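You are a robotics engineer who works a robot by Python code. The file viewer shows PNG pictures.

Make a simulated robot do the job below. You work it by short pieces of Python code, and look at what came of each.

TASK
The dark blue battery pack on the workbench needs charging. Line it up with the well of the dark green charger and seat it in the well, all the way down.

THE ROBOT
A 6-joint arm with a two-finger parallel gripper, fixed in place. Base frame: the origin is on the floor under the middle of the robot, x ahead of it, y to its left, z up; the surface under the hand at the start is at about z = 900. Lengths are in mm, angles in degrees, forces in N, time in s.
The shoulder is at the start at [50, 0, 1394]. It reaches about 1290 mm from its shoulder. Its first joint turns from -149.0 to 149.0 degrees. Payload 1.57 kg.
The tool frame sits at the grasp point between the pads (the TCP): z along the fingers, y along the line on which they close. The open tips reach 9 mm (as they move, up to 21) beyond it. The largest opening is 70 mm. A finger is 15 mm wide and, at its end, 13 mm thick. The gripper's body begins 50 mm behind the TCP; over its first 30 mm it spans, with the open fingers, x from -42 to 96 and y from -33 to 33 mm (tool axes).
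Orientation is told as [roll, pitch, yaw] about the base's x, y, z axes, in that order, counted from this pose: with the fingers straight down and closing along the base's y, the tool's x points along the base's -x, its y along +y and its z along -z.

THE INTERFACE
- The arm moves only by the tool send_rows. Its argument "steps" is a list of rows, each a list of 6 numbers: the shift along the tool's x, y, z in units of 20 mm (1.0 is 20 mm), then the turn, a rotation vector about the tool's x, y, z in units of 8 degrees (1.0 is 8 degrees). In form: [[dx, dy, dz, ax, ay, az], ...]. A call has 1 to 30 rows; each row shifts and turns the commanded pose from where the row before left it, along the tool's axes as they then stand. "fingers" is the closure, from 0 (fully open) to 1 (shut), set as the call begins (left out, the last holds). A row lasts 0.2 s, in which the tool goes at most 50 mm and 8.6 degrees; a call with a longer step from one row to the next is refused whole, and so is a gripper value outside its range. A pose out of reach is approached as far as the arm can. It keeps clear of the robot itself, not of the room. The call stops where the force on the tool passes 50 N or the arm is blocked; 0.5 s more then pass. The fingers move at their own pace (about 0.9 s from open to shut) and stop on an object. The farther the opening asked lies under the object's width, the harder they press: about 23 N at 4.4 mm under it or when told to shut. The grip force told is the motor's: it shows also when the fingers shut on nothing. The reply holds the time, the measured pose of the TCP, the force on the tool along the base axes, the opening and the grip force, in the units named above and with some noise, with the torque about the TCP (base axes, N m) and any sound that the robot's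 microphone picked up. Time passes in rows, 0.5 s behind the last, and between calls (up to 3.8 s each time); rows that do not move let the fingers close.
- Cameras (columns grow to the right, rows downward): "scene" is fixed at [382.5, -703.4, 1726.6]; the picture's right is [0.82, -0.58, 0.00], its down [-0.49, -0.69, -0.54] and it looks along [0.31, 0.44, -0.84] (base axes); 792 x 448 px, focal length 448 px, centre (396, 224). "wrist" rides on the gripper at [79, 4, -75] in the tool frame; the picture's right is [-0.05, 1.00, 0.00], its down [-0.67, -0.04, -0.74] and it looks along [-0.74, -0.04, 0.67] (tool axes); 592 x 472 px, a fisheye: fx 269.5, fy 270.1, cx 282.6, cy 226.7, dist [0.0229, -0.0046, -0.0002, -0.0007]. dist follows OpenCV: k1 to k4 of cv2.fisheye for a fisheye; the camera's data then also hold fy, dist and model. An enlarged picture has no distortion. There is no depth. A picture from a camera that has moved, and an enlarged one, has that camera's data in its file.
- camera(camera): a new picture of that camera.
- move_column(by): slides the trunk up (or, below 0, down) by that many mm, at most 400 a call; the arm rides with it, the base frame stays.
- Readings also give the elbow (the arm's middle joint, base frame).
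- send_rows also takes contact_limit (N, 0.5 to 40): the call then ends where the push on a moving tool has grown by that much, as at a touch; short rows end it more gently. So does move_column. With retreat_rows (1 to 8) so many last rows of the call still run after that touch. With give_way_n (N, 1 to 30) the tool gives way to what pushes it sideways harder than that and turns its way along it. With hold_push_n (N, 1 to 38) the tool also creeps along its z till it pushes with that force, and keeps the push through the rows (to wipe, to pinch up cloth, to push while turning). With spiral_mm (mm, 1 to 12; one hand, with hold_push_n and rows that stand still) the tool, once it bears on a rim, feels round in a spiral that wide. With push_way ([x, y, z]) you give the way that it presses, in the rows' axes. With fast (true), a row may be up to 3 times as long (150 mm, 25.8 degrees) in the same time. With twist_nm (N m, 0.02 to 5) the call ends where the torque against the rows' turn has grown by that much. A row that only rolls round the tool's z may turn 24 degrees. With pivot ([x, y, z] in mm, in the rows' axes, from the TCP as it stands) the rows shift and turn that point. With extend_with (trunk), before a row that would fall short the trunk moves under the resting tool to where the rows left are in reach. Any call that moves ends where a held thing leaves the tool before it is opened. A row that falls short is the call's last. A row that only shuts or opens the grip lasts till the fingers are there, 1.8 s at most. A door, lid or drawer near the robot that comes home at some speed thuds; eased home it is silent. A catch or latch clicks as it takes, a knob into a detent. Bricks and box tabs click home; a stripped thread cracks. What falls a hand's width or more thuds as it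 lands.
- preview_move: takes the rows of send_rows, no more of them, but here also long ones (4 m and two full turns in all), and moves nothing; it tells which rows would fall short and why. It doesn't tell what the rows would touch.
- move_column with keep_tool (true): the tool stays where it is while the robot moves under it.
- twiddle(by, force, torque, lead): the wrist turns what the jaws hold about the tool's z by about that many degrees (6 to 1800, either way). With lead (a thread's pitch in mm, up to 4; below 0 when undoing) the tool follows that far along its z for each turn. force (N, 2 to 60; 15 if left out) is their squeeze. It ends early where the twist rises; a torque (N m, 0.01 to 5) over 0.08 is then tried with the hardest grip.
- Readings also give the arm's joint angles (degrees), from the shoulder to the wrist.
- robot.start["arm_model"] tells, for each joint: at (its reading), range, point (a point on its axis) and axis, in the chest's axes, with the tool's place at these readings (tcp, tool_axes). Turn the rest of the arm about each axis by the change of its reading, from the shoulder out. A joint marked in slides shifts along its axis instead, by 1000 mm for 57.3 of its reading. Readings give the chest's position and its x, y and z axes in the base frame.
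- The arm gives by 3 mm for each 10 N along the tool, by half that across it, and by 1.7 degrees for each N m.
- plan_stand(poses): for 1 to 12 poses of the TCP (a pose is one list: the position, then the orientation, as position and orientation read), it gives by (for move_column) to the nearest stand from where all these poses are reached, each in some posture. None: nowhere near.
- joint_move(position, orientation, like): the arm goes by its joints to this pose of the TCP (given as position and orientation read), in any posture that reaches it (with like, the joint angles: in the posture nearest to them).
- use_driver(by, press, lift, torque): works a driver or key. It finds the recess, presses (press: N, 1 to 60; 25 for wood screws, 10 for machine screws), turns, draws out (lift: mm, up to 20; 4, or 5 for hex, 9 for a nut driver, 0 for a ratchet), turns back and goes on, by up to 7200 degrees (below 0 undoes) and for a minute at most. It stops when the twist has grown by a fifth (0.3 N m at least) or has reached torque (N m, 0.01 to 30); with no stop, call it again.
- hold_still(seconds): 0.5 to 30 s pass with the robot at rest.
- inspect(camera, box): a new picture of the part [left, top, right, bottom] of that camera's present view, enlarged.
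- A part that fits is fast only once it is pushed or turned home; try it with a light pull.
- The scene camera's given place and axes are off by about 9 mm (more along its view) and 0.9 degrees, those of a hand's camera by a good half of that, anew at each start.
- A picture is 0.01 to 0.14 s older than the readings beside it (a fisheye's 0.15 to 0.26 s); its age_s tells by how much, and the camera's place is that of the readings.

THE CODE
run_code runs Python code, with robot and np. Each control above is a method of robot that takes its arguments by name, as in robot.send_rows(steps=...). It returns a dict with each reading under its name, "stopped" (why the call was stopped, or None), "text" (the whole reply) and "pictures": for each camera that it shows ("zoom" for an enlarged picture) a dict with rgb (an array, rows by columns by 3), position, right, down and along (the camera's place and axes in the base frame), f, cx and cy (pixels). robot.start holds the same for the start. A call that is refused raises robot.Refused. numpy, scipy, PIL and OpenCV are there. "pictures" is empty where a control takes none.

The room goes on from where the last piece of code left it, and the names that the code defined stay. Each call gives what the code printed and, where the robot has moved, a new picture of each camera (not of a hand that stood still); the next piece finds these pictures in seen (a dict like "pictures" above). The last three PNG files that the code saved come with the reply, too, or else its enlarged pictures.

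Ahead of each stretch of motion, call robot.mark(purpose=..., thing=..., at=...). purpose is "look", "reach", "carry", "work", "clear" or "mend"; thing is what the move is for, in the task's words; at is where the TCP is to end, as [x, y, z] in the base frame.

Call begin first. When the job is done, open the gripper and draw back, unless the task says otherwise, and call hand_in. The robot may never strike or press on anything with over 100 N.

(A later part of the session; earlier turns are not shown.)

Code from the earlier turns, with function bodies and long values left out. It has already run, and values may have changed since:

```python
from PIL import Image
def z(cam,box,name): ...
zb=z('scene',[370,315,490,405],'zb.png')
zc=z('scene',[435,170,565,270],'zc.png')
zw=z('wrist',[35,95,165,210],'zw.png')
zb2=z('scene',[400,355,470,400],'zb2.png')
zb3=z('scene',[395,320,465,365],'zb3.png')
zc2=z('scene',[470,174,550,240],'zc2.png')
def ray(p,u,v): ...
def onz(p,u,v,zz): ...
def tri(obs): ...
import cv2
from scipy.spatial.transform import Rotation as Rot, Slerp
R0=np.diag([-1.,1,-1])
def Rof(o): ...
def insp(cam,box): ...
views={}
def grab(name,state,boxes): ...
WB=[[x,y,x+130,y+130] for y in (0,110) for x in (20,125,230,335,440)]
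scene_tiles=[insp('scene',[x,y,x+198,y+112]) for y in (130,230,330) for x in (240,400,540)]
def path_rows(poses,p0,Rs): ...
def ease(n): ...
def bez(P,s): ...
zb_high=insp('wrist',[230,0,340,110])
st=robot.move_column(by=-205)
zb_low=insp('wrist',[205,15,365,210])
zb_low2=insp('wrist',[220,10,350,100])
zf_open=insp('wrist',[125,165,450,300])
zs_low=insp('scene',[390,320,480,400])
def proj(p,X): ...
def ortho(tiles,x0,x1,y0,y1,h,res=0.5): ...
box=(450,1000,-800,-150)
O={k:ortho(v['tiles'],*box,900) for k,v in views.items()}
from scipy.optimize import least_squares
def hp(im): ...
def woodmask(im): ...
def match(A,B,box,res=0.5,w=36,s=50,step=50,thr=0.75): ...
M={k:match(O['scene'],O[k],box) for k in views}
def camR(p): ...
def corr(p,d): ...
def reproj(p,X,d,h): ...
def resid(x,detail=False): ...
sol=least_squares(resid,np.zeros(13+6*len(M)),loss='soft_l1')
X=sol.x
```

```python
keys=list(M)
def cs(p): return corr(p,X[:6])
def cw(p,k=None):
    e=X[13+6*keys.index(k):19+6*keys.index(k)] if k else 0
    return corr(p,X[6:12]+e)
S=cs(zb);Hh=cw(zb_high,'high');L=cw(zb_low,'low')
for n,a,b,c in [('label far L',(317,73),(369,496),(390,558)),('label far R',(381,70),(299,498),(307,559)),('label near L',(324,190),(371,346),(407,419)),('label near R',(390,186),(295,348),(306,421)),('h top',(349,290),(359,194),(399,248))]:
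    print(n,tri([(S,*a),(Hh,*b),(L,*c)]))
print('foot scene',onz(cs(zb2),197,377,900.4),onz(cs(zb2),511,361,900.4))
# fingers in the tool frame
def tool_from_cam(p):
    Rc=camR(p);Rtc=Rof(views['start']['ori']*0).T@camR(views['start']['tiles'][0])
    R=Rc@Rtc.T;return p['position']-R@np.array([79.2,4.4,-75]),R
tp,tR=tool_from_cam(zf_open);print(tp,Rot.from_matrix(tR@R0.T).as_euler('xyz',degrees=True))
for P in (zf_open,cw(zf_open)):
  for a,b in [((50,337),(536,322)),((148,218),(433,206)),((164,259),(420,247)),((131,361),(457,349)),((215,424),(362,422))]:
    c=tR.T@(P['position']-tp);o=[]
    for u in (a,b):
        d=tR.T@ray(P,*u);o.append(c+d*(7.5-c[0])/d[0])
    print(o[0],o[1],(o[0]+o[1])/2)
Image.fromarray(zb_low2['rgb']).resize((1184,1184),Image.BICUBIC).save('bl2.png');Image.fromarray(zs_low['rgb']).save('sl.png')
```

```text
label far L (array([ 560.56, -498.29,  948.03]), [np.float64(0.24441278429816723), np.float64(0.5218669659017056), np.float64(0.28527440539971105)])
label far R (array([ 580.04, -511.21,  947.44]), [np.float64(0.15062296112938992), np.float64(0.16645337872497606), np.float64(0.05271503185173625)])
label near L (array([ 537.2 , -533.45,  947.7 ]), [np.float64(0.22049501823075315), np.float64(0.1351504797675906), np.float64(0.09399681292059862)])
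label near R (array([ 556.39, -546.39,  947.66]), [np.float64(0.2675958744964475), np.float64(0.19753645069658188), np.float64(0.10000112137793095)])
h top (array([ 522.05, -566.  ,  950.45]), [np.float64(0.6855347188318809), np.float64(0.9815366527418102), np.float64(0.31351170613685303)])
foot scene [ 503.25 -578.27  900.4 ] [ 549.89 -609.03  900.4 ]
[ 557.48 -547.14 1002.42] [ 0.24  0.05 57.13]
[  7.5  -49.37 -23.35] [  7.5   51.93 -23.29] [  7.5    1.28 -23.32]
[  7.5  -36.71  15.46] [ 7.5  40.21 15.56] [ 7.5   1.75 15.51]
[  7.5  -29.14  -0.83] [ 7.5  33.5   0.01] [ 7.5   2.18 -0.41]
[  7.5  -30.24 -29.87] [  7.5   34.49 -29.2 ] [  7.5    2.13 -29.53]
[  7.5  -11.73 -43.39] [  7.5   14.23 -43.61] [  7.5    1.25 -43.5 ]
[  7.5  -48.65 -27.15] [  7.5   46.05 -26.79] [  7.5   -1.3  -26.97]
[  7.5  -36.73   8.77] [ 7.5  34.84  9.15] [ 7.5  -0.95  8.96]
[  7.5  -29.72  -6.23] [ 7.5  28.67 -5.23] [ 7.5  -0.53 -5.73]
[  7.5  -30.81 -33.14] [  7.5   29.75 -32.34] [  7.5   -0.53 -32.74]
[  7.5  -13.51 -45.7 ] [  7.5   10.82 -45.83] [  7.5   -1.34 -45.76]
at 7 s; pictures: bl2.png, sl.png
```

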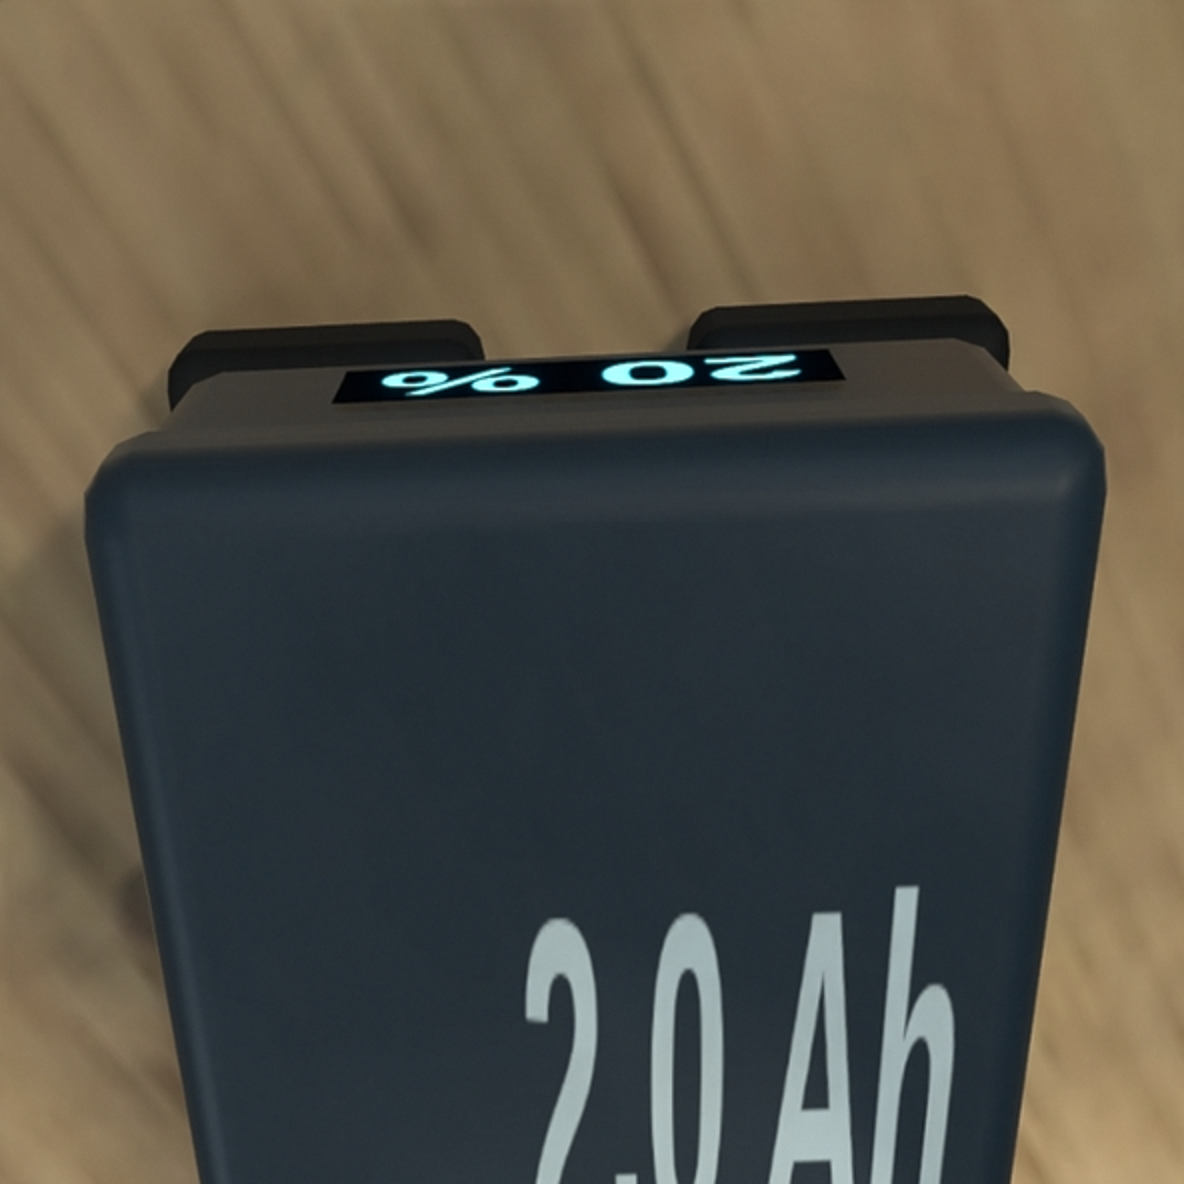

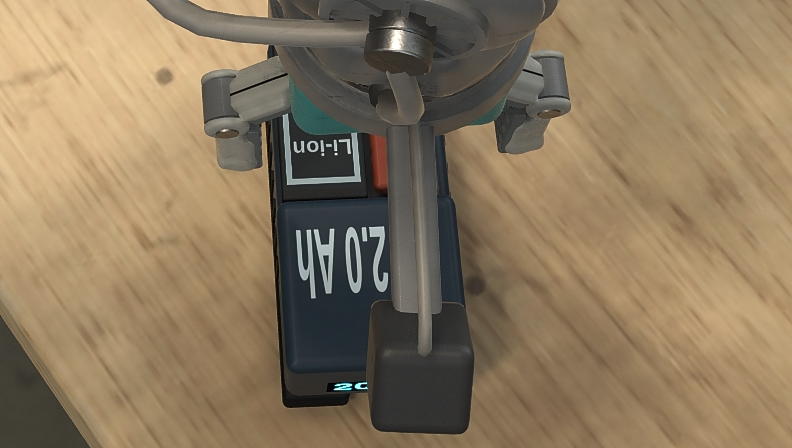

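```python
T=lambda P: tR.T@(P-tp)
L2=cw(zb_low2,'low')
print('foot bottom edge',[T(onz(L2,u/2,v/2,901.5)) for u,v in [(205,331),(458,319),(712,308),(968,295)]])
print('foot sides',[T(onz(L2,u/2,v/2,909)) for u,v in [(168,385),(484,352),(688,342),(1009,345)]])
print('top sides',[T(onz(L,u,v,947.5)) for u,v in [(130,130),(175,395),(464,115),(426,390)]])
print('rear sides',[T(onz(L,u,v,943)) for u,v in [(187,406),(213,558)]])
print('far end',[T(onz(L,u,v,947.5)) for u,v in [(302,569),(394,568)]])
print('far end high',[T(onz(Hh,u,v,944)) for u,v in [(225,517),(368,511),(218,505),(375,500)]])
print('scene foot far',[T(onz(cs(zb3),212,123,h)) for h in (905,910,915)])
C=cs(zc2);W=cw(zw,'start');C1=cs(zc)
print('contacts',tri([(C1,361,153),(W,409,381)]),tri([(C1,407,123),(W,436,418)]))
print('leds',tri([(C1,308,228),(W,330,311)]))
zc3=insp('scene',[470,175,550,240])
ims=[]
for h in (932,944,948):
    ims.append(np.vstack([ortho([cs(zc3)],830,930,-470,-320,h,0.2),ortho([W],830,930,-470,-320,h,0.2)]))
im=np.hstack(ims).astype(float);im=(255*(im/255)**0.5).astype(np.uint8)
Image.fromarray(im).save('w.png')
```

```text
foot bottom edge [array([ 56.63, -25.46, 100.86]), array([ 56.37,  -7.96, 100.93]), array([ 56.07,   9.48, 101.  ]), array([ 55.86,  26.95, 101.08])]
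foot sides [array([ 54.85, -27.33,  93.35]), array([55.45, -6.  , 93.44]), array([55.27,  7.55, 93.5 ]), array([54.07, 28.83, 93.59])]
top sides [array([ 53.94, -26.46,  54.85]), array([  7.65, -27.66,  54.81]), array([53.15, 28.4 , 55.08]), array([ 6.04, 27.75, 55.04])]
rear sides [array([  2.5 , -26.37,  59.31]), array([-44.71, -26.96,  59.27])]
far end [array([-46.15,  -1.26,  54.88]), array([-47.08,  24.91,  54.99])]
far end high [array([-48.22, -25.7 ,  58.27]), array([-49.07,  24.18,  58.48]), array([-44.2 , -27.71,  58.27]), array([-45.66,  26.55,  58.49])]
scene foot far [array([-53.16,  26.4 ,  97.49]), array([-51.39,  26.64,  92.49]), array([-49.63,  26.89,  87.49])]
contacts (array([ 872.86, -369.65,  931.15]), [np.float64(0.03158741244086612), np.float64(0.03158741244092949)]) (array([ 903.3 , -369.63,  930.99]), [np.float64(0.040860132032648044), np.float64(0.04086013203259877)])
leds (array([ 822.85, -387.04,  931.14]), [np.float64(0.030176349335096365), np.float64(0.030176349335171954)])
at 7 s; pictures: w.png
```

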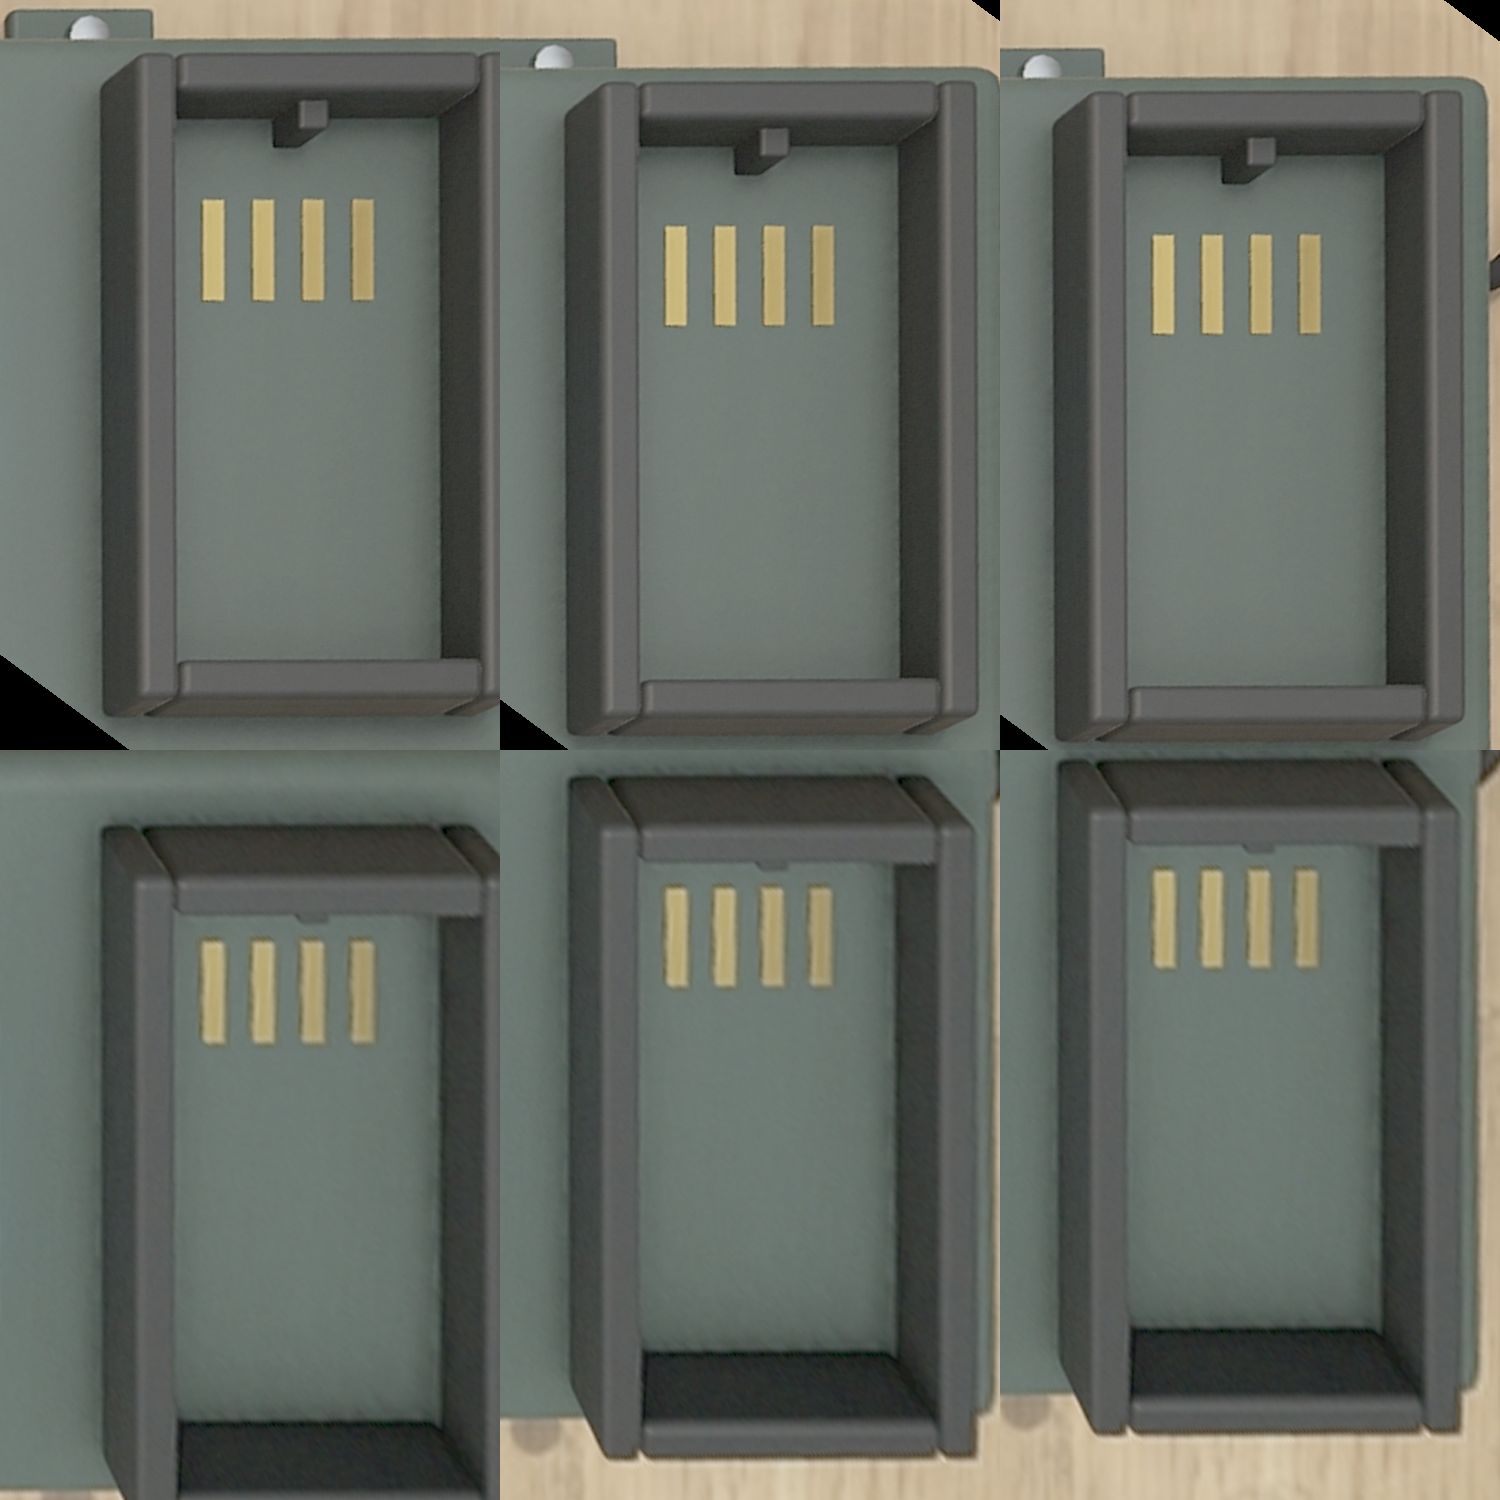

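```python
robot.mark(purpose='reach',thing='dark blue battery pack',at=[556,-548,935])
st=robot.move_column(by=-67)
print(st['text'])
st=robot.send_rows(steps=[[0.1,0.05,0,0,0,0.7/8]]+[[0]*6]*4,fingers=1)
print(st['text'])
```

```text
t: 7.8
position: [557.4, -549.1, 935.3]
orientation: [0.1, 0.1, 57.2]
wrist_force: [-0.4, -0.3, 1.1]
moment: [-0.01, 0.03, 0.02]
opening: 69.6
gripper_force: 0.0
joint angles: [47.1, 0.0, 7.9, 7.4, -0.1, -90.1, -104.3]
elbow: [490.1, -474.8, 1123.8]
trunk travel left (down, up): [-617.0, 353.0]
chest position: [-0.1, 0.9, 1121.3]
chest axes: [[1.0, 0.0, 0.0], [0.0, 1.0, 0.0], [0.0, 0.0, 1.0]]
t: 9.1
position: [556.5, -548.4, 936.2]
orientation: [0.1, 0.2, 56.2]
wrist_force: [0.3, 0.0, 2.5]
mean force: [0.11, 0.09, 1.05]
moment: [-0.07, -0.06, 0.03]
opening: 55.1
gripper_force: 22.9
joint angles: [47.3, 0.0, 7.9, 7.4, -0.1, -90.1, -103.6]
elbow: [487.1, -474.5, 1121.3]
joints allow a turn about the tool's z of: [270.0, -60.0]
trunk travel left (down, up): [-617.0, 353.0]
chest position: [-0.1, 0.9, 1121.4]
chest axes: [[1.0, 0.0, 0.0], [0.0, 1.0, 0.0], [0.0, 0.0, 1.0]]
at 9 s; pictures: scene, wrist
```

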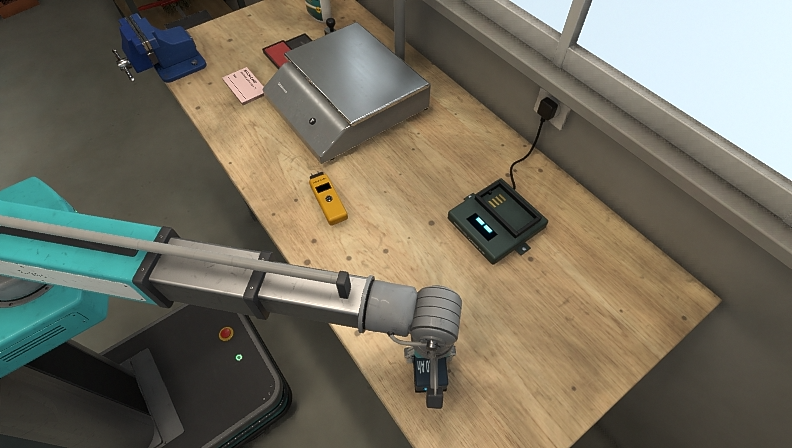

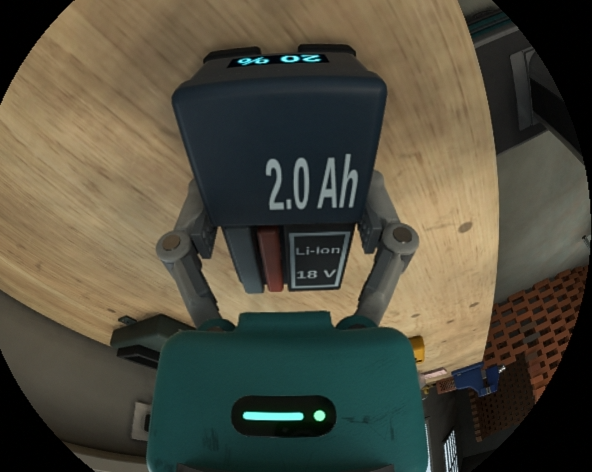

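```python
grab('grip',st,WB)
FB=[175,5,385,110]
zf_grip=insp('wrist',FB)
zl_grip=insp('wrist',[200,150,380,300])
robot.mark(purpose='carry',thing='dark blue battery pack',at=[888,-399,966])
st=robot.move_column(by=68)
print(st['text'])
zf_lift=insp('wrist',FB)
zl_lift=insp('wrist',[200,150,380,300])
Image.fromarray(np.vstack([np.hstack([zf_grip['rgb'],zf_lift['rgb']]),np.hstack([zl_grip['rgb'],zl_lift['rgb']])])).save('g.png')
```

```text
t: 10.5
position: [555.7, -550.5, 1005.9]
orientation: [0.2, 0.2, 56.2]
wrist_force: [0.2, 0.6, -4.3]
moment: [0.02, -0.01, 0.01]
opening: 55.1
gripper_force: 22.5
joint angles: [47.3, 0.0, 7.9, 7.4, -0.1, -90.1, -103.6]
elbow: [490.7, -475.3, 1190.2]
trunk travel left (down, up): [-685.0, 285.0]
chest position: [-0.0, 0.4, 1190.6]
chest axes: [[1.0, 0.0, -0.0003], [0.0, 1.0, 0.0003], [0.0003, -0.0003, 1.0]]
at 10 s; pictures: scene, wrist, g.png
```

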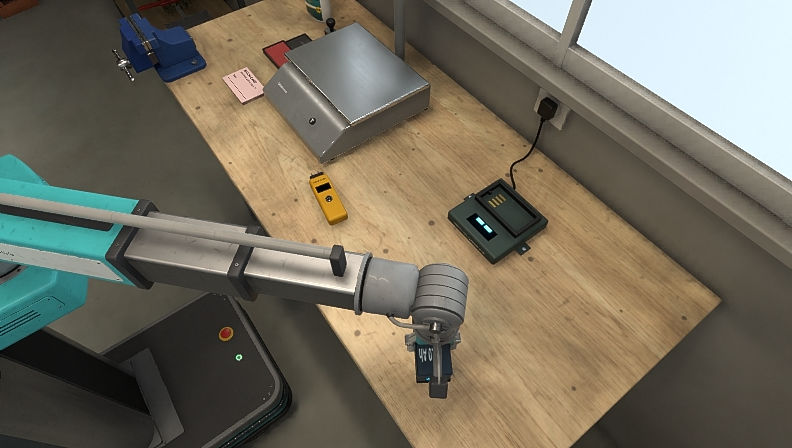

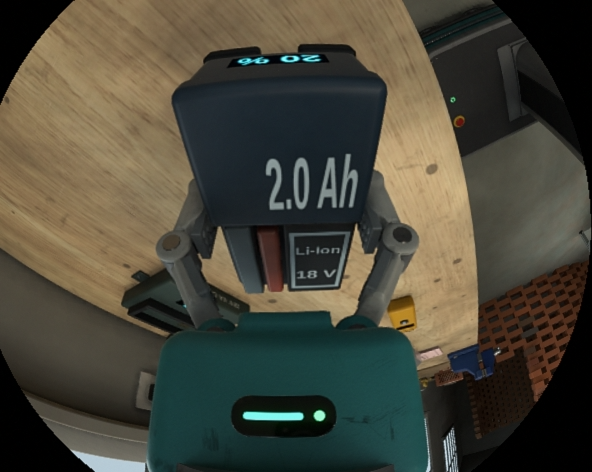

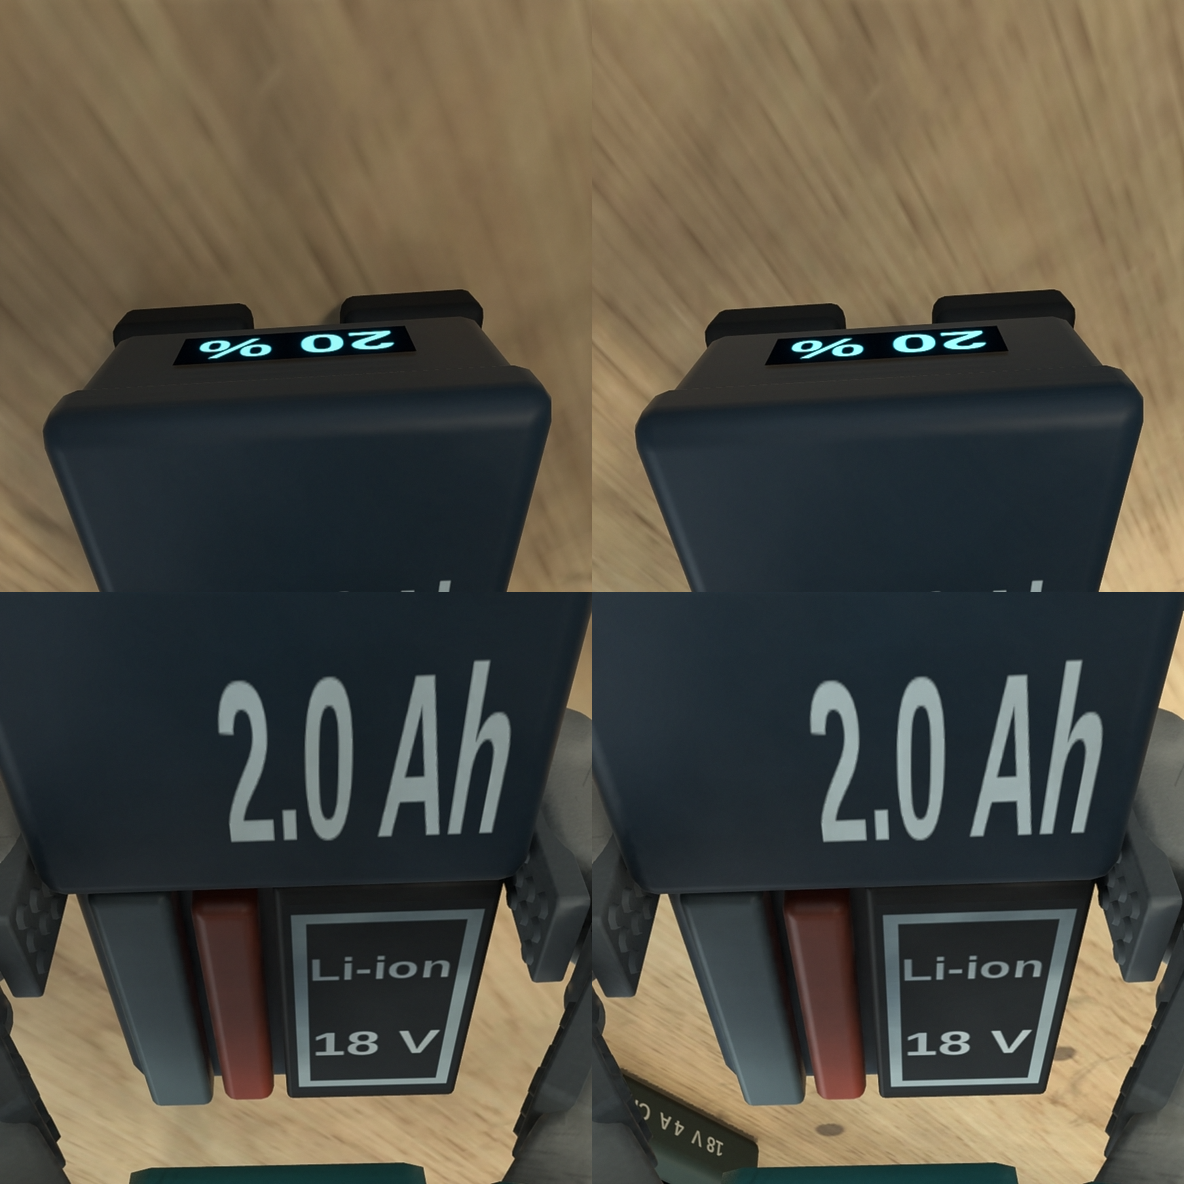

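```python
tpg,tRg=tool_from_cam(zf_grip);Tg=lambda P:tRg.T@(P-tpg)
G=cw(zf_grip)
print(tpg,Rot.from_matrix(tRg@R0.T).as_euler('xyz',degrees=True))
print('edge',[Tg(onz(G,u,v,901.5)) for u,v in [(130,310),(243,304),(349,297),(465,290)]])
print('sides',[Tg(onz(G,u,v,909)) for u,v in [(113,335),(483,314)]])
GL=cw(zl_grip)
print('label',[Tg(onz(GL,u,v-592,947.7)) for u,v in [(291,915),(298,1086),(485,909),(446,1083)]])
tp,tR=tool_from_cam(zf_lift);o=Rot.from_matrix(tR@R0.T).as_euler('xyz',degrees=True);print(tp,o)
p0=tp.copy();y0=56.3
tgt=np.array([888.0,-399.3,p0[2]])
poses=[(bez([p0,tgt],s),Rof([0,0,y0+(-89.7-y0)*s])) for s in ease(20)]
rows=path_rows(poses,p0,Rof([0,0,y0]))
print(np.abs(rows).max(0))
if np.abs(rows).max(0)[5]>1.05:
    poses=[(bez([p0,tgt],s),Rof([0,0,y0+(-89.7-y0)*s])) for s in ease(22)]
    rows=path_rows(poses,p0,Rof([0,0,y0]))
pv=robot.preview_move(steps=rows)['text'];print(pv)
if pv.startswith('every'):
    st=robot.send_rows(steps=rows);print(st['text'])
```

```text
[ 555.71 -548.28  935.18] [ 0.23  0.08 56.28]
edge [array([ 55.18, -27.28,  33.64]), array([55.03, -9.32, 33.71]), array([55.06,  7.32, 33.78]), array([55.  , 25.27, 33.85])]
sides [array([ 53.67, -28.73,  26.13]), array([53.41, 26.76, 26.36])]
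label [array([  0.51,   0.12, -12.52]), array([-40.33,  -0.1 , -12.58]), array([  0.4 ,  22.56, -12.43]), array([-40.62,  22.48, -12.49])]
[ 555.1  -549.43 1004.09] [ 0.2   0.07 56.25]
[1.06 0.98 0.   0.   0.   1.14]
every row is in reach
t: 15.7
position: [889.9, -397.9, 1004.5]
orientation: [-0.1, 0.1, -89.3]
wrist_force: [-0.3, -0.2, -2.9]
moment: [-0.01, 0.01, -0.02]
opening: 55.1
gripper_force: 23.0
joint angles: [25.4, 0.0, 13.1, 12.7, -0.1, -90.2, 64.0]
elbow: [797.3, -357.6, 1191.6]
joints allow a turn about the tool's z of: [100.0, -230.0]
trunk travel left (down, up): [-685.0, 285.0]
chest position: [0.1, 0.5, 1190.2]
chest axes: [[1.0, 0.0, -0.0005], [0.0, 1.0, 0.0001], [0.0005, -0.0001, 1.0]]
at 16 s; pictures: scene, wrist
```

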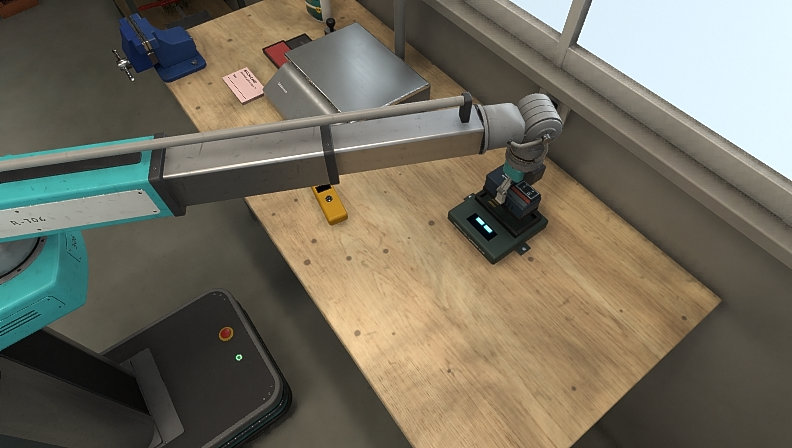

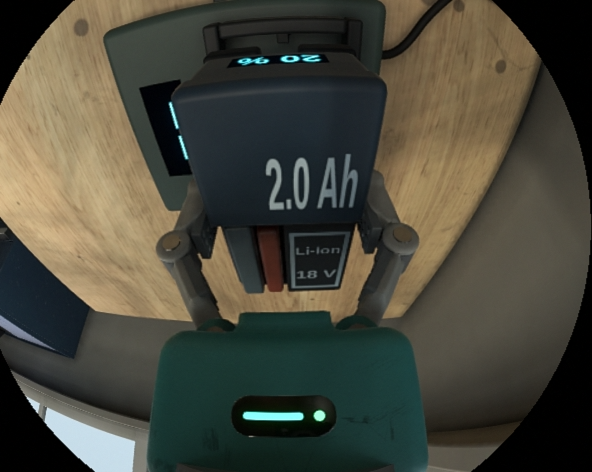

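```python
grab('hover',st,WB)
zf_h=insp('wrist',FB)
zh1=insp('wrist',[190,0,290,80]);zh2=insp('wrist',[280,0,380,80])
zs_h=insp('scene',[470,160,560,245])
def gam(im,g=0.55): return (255*(im/255.)**g).astype(np.uint8)
Image.fromarray(gam(zf_h['rgb'])).resize((1184,1184),Image.BICUBIC).save('a.png')
Image.fromarray(gam(np.hstack([zh1['rgb'],zh2['rgb']]))).save('b.png')
Image.fromarray(gam(zs_h['rgb'])).resize((1584,896),Image.BICUBIC).save('c.png')
box2=(450,1100,-800,-150)
O={k:ortho(v['tiles'],*box2,900) for k,v in views.items()};O['scene']=ortho(scene_tiles,*box2,900)
M={k:match(O['scene'],O[k],box2,step=40) for k in views};keys=list(M);print({k:len(v) for k,v in M.items()})
def resid(x,detail=False):
    o=[]
    for n,(k,m) in enumerate(M.items()):
        e=x[13+6*n:19+6*n];o.append(e/np.array([.3,.3,.3,.08,.08,.08]))
        if len(m)==0: continue
        a=reproj(scene_tiles[0],m[:,0],x[:6],900+x[12]);b=reproj(views[k]['tiles'][0],m[:,1],x[6:12]+e,900+x[12])
        o.append((a-b)[:,:2].ravel()/0.4)
        if detail: print(k,(a-b)[:,:2].mean(0),(a-b)[:,:2].std(0),e)
    o.append(x[:13]/np.array([6,6,10,.6,.6,.6,3,3,3,.4,.4,.4,3]))
    return np.concatenate(o)
sol=least_squares(resid,np.zeros(13+6*len(M)),loss='soft_l1');X=sol.x;resid(X,True)
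print(X[:13]);print(np.sqrt(np.diag(np.linalg.inv(sol.jac.T@sol.jac)))[:13])
```

```text
{'start': 380, 'high': 494, 'low': 151, 'grip': 44, 'hover': 103}
start [ 0. -0.] [0.07 0.18] [ 0.16 -0.22  0.23 -0.01  0.05  0.04]
high [-0.  0.] [0.06 0.14] [ 0.31 -0.08 -0.29 -0.   -0.2   0.29]
low [ 0.   -0.01] [0.07 0.24] [-0.53 -0.09  0.49  0.04 -0.   -0.06]
grip [ 0.   -0.02] [0.09 0.36] [-0.04  1.14 -0.3  -0.01  0.01 -0.05]
hover [-0. -0.] [0.07 0.15] [-0.06  0.07  0.01 -0.03  0.02 -0.02]
[-2.12  7.08 -5.35  0.3  -0.03  1.11 -1.42  3.42  3.66 -0.49 -0.07 -0.1
  0.2 ]
[0.81 1.5  2.38 0.02 0.05 0.07 0.44 1.95 1.78 0.04 0.08 0.07 2.6 ]
at 16 s; pictures: a.png, b.png, c.png
```

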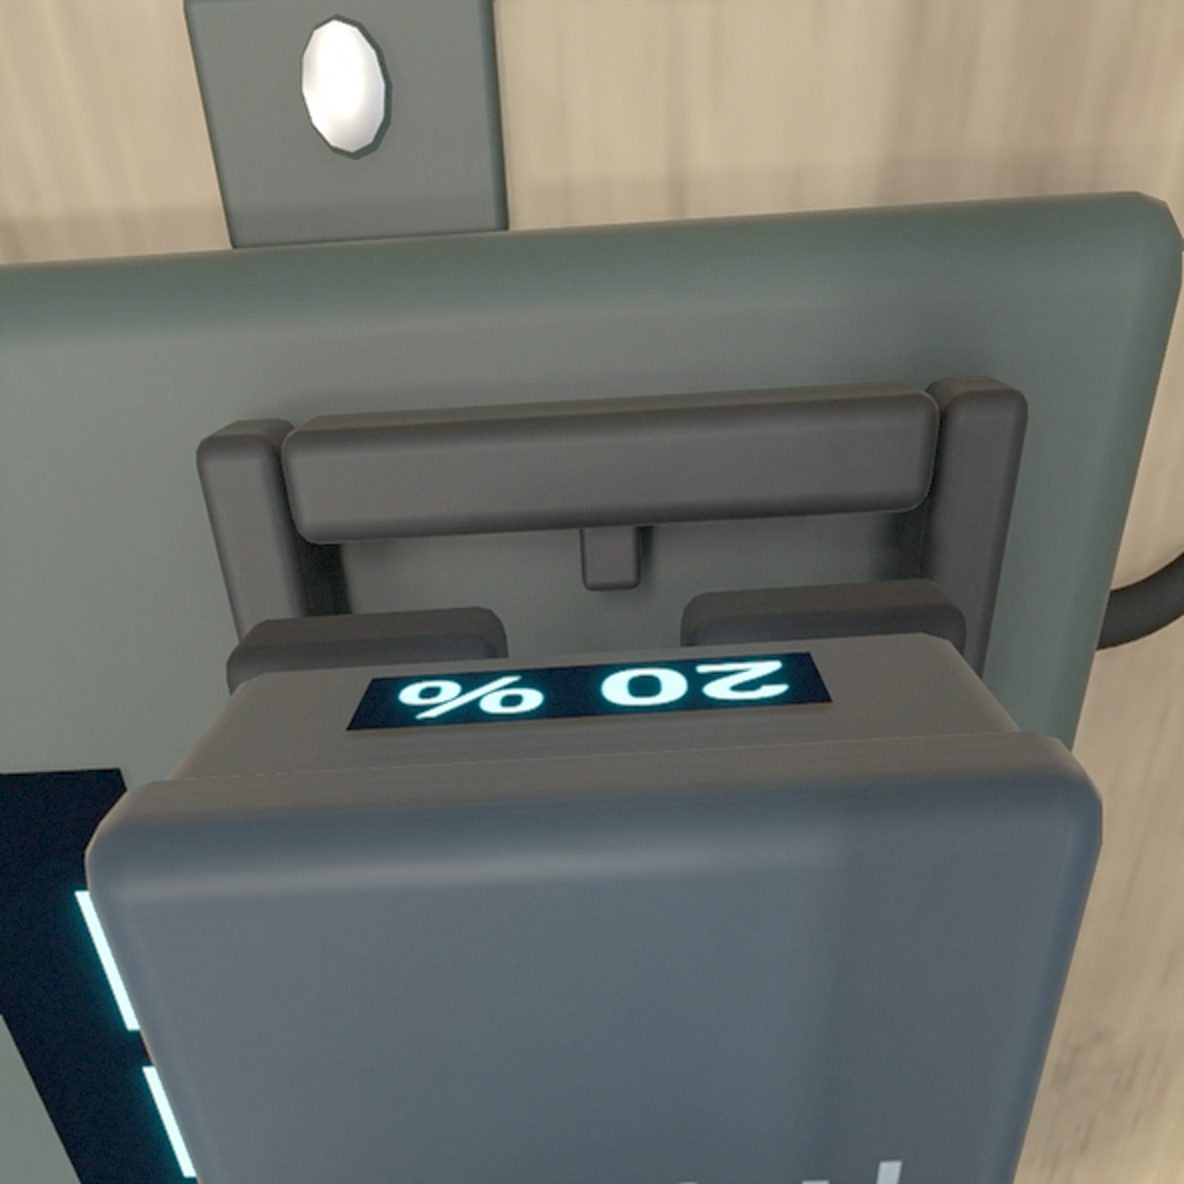

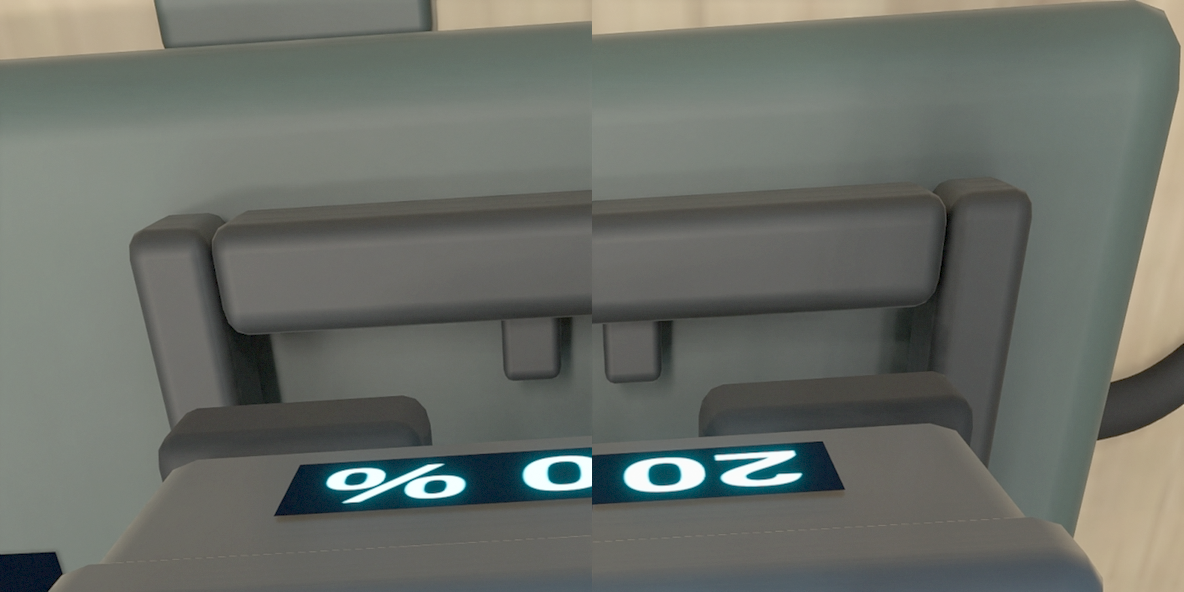

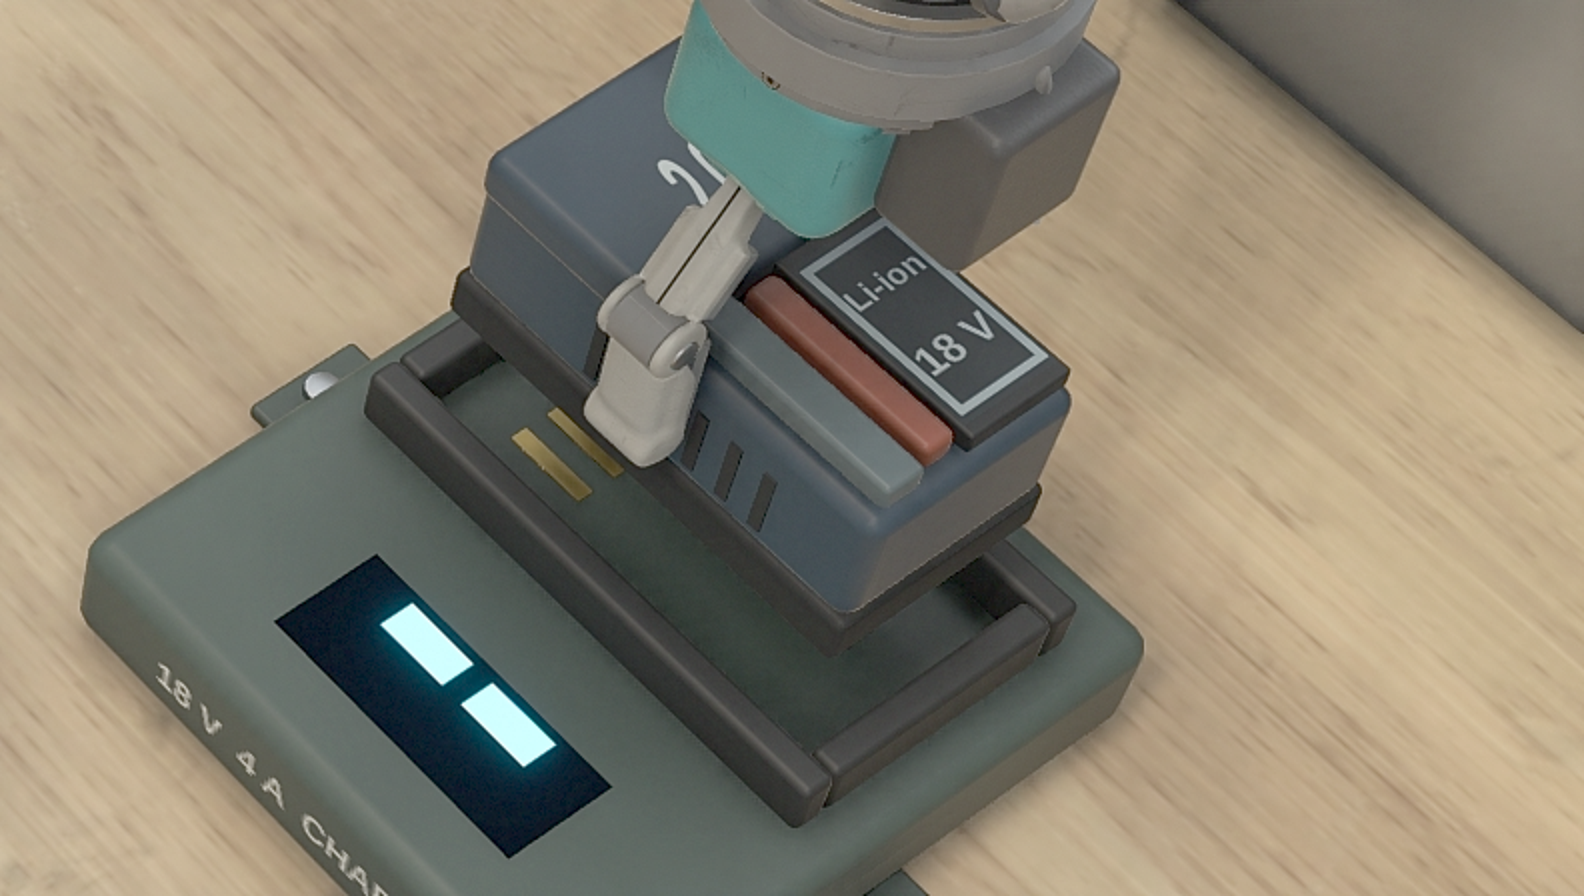

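```python
tp,tR=tool_from_cam(zf_h);print(tp,Rot.from_matrix(tR@R0.T).as_euler('xyz',degrees=True))
Hh=cw(zf_h,'hover');S=cs(zs_h)
zb_=900.2+tp[2]-tpg[2];print(zb_)
print('screw',tri([(Hh,343/2,86/2),(cw(zw,'start'),497,344)]))
print('rim corner',tri([(Hh,203/2,447/2),(S,372/2,377/2)]))
print('key',tri([(Hh,611/2,586/2),(cs(zc2),268,123)]))
print('foot edge',[onz(Hh,u/2,v/2,zb_+1.5) for u,v in [(262,620),(486,607),(698,594),(930,579)]])
print('foot sides',[onz(Hh,u/2,v/2,zb_+9) for u,v in [(226,668),(966,626),(508,652),(681,636)]])
print('rim inner edge',[onz(Hh,u/2,v/2,942) for u,v in [(315,544),(910,510)]])
print('rim end bar ends',[onz(Hh,u/2,v/2,941.5) for u,v in [(282,455),(939,415)]])
print('rim outer sides',[onz(Hh,u/2,v/2,942) for u,v in [(197,460),(238,640),(1028,410),(984,675)]])
print('key',[onz(Hh,u/2,v/2,939) for u,v in [(583,585),(640,582)]])
A=ortho([S],840,940,-475,-325,zb_+0.7,0.125);B=ortho([cs(zc3)],840,940,-475,-325,942.3,0.125)
for im in (A,B):
    for x in range(840,940,10): im[::6,int((x-840)*8)]=[255,255,0]
    for y in range(-470,-325,10): im[int((-325-y)*8),::6]=[255,255,0]
Image.fromarray(gam(np.hstack([A,B]))).save('a.png')
```

```text
[ 888.03 -397.38 1004.05] [ -0.15   0.04 -89.47]
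969.0748731191246
screw (array([ 863.56, -313.77,  905.77]), [np.float64(0.09535635889347556), np.float64(0.09535635889333424)])
rim corner (array([ 851.81, -335.48,  942.46]), [np.float64(0.12456073370167291), np.float64(0.12456073370150672)])
key (array([ 888.49, -347.52,  939.46]), [np.float64(0.2590683590901154), np.float64(0.2590683590901264)])
foot edge [array([ 861.23, -343.24,  970.57]), array([ 879.11, -343.15,  970.57]), array([ 895.78, -343.03,  970.57]), array([ 913.72, -342.85,  970.57])]
foot sides [array([ 859.67, -344.66,  978.07]), array([ 915.24, -344.37,  978.07]), array([ 881.19, -344.54,  978.07]), array([ 894.18, -344.1 ,  978.07])]
rim inner edge [array([ 860.35, -342.88,  942.  ]), array([ 917.12, -342.75,  942.  ])]
rim end bar ends [array([ 858.74, -336.51,  941.5 ]), array([ 918.78, -336.35,  941.5 ])]
rim outer sides [array([ 850.92, -336.47,  942.  ]), array([ 850.72, -350.03,  942.  ]), array([ 926.58, -336.31,  942.  ]), array([ 926.84, -356.13,  942.  ])]
key [array([ 885.86, -347.59,  939.  ]), array([ 891.58, -347.59,  939.  ])]
at 16 s; pictures: a.png
```

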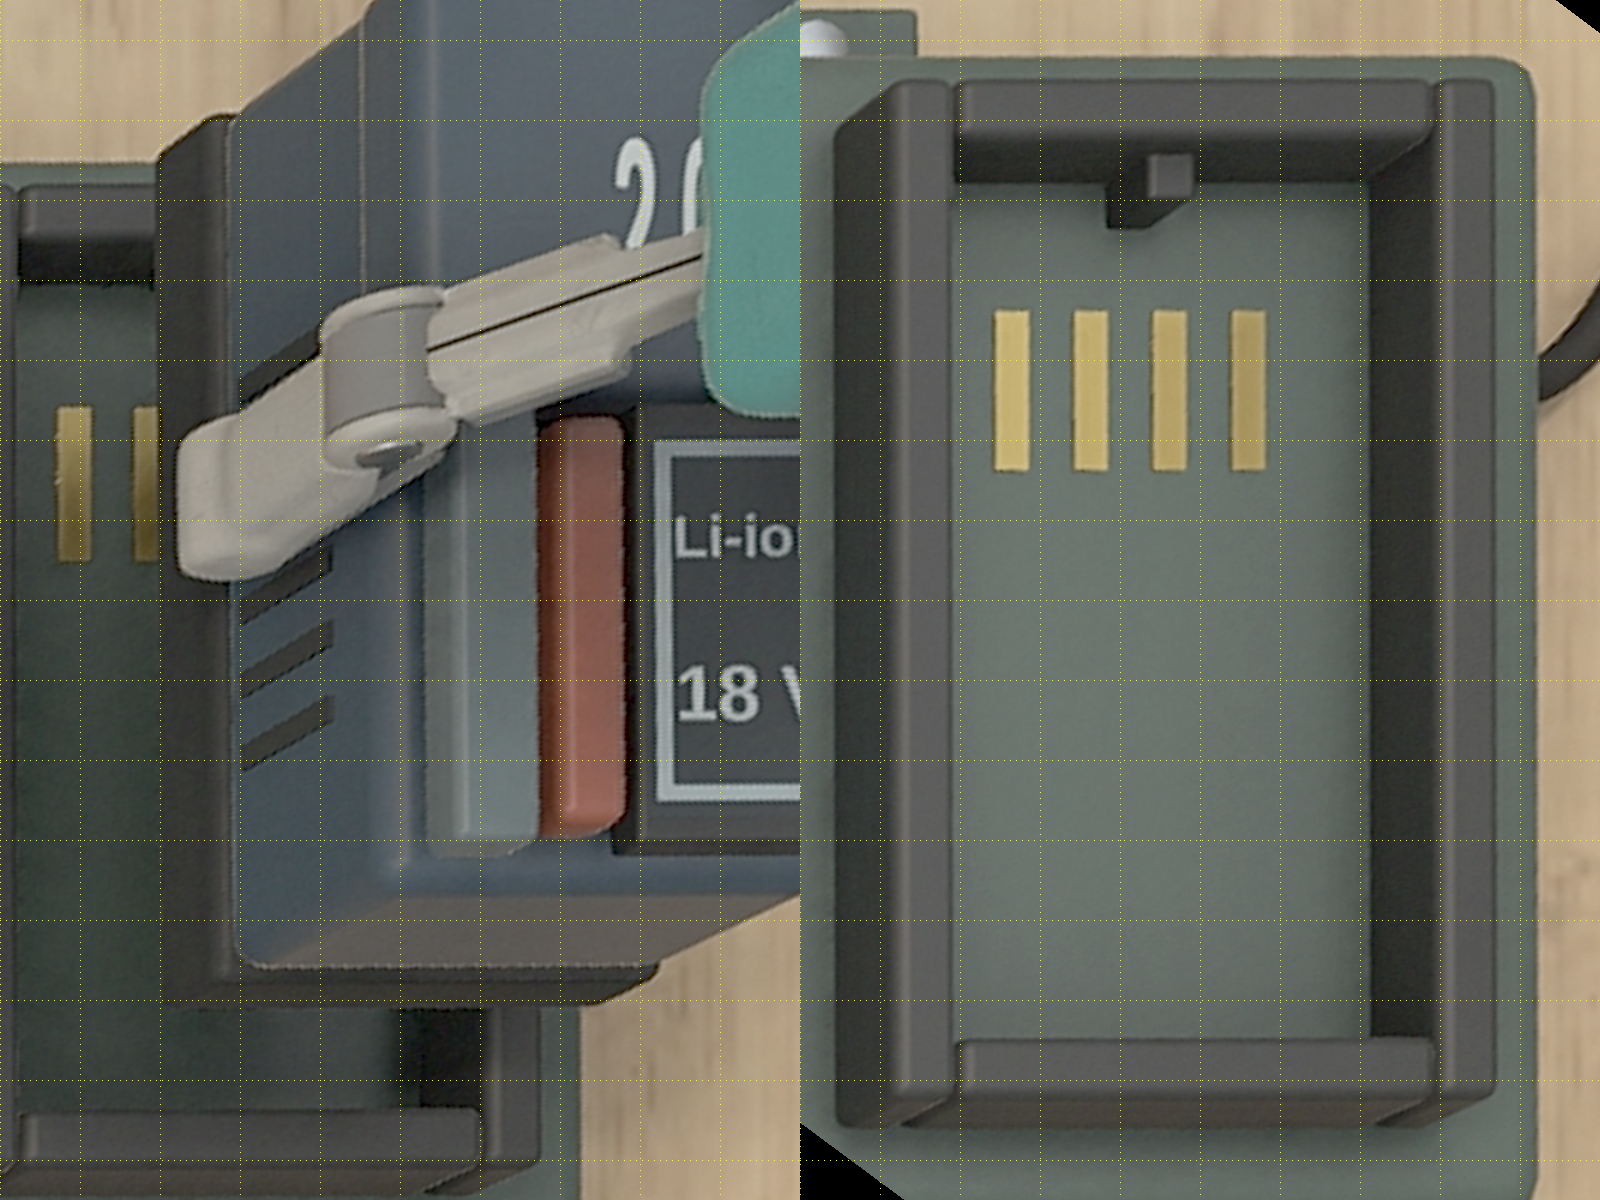

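```python
robot.mark(purpose='carry',thing='dark blue battery pack',at=[889,-399,965])
st=robot.send_rows(steps=[[-1.7/20,1.2/20,0,0,0,0.25/8]]);print(st['text'])
def check():
    global zf_h,zs_h
    zf_h=insp('wrist',FB);zs_h=insp('scene',[470,160,560,245])
    tp,tR=tool_from_cam(zf_h);print(tp,Rot.from_matrix(tR@R0.T).as_euler('xyz',degrees=True))
    zb_=900.2+tp[2]-tpg[2];print('foot z',zb_)
    A=ortho([cs(zs_h)],840,940,-475,-325,zb_+0.7,0.125)
    for x in range(840,940,10): A[::6,int((x-840)*8)]=[255,255,0]
    for y in range(-470,-325,10): A[int((-325-y)*8),::6]=[255,255,0]
    Image.fromarray(gam(np.hstack([A,B]))).save('a.png')
    Image.fromarray(gam(zf_h['rgb'])).resize((1184,1184),Image.BICUBIC).save('b.png')
check()
```

```text
t: 16.3
position: [891.1, -401.9, 1004.0]
orientation: [-0.2, 0.0, -89.9]
wrist_force: [0.9, 0.2, -3.8]
moment: [0.0, 0.0, 0.01]
opening: 55.1
gripper_force: 22.5
joint angles: [25.5, 0.0, 13.1, 12.7, -0.1, -90.2, 64.5]
elbow: [801.1, -359.2, 1191.1]
joints allow a turn about the tool's z of: [100.0, -230.0]
trunk travel left (down, up): [-685.0, 285.0]
chest position: [0.1, 0.6, 1190.2]
chest axes: [[1.0, 0.0, -0.0005], [0.0, 1.0, 0.0001], [0.0005, -0.0001, 1.0]]
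[ 887.77 -400.47 1003.08] [ -0.21   0.03 -89.96]
foot z 968.1048200534229
at 16 s; pictures: scene, wrist, a.png, b.png
```

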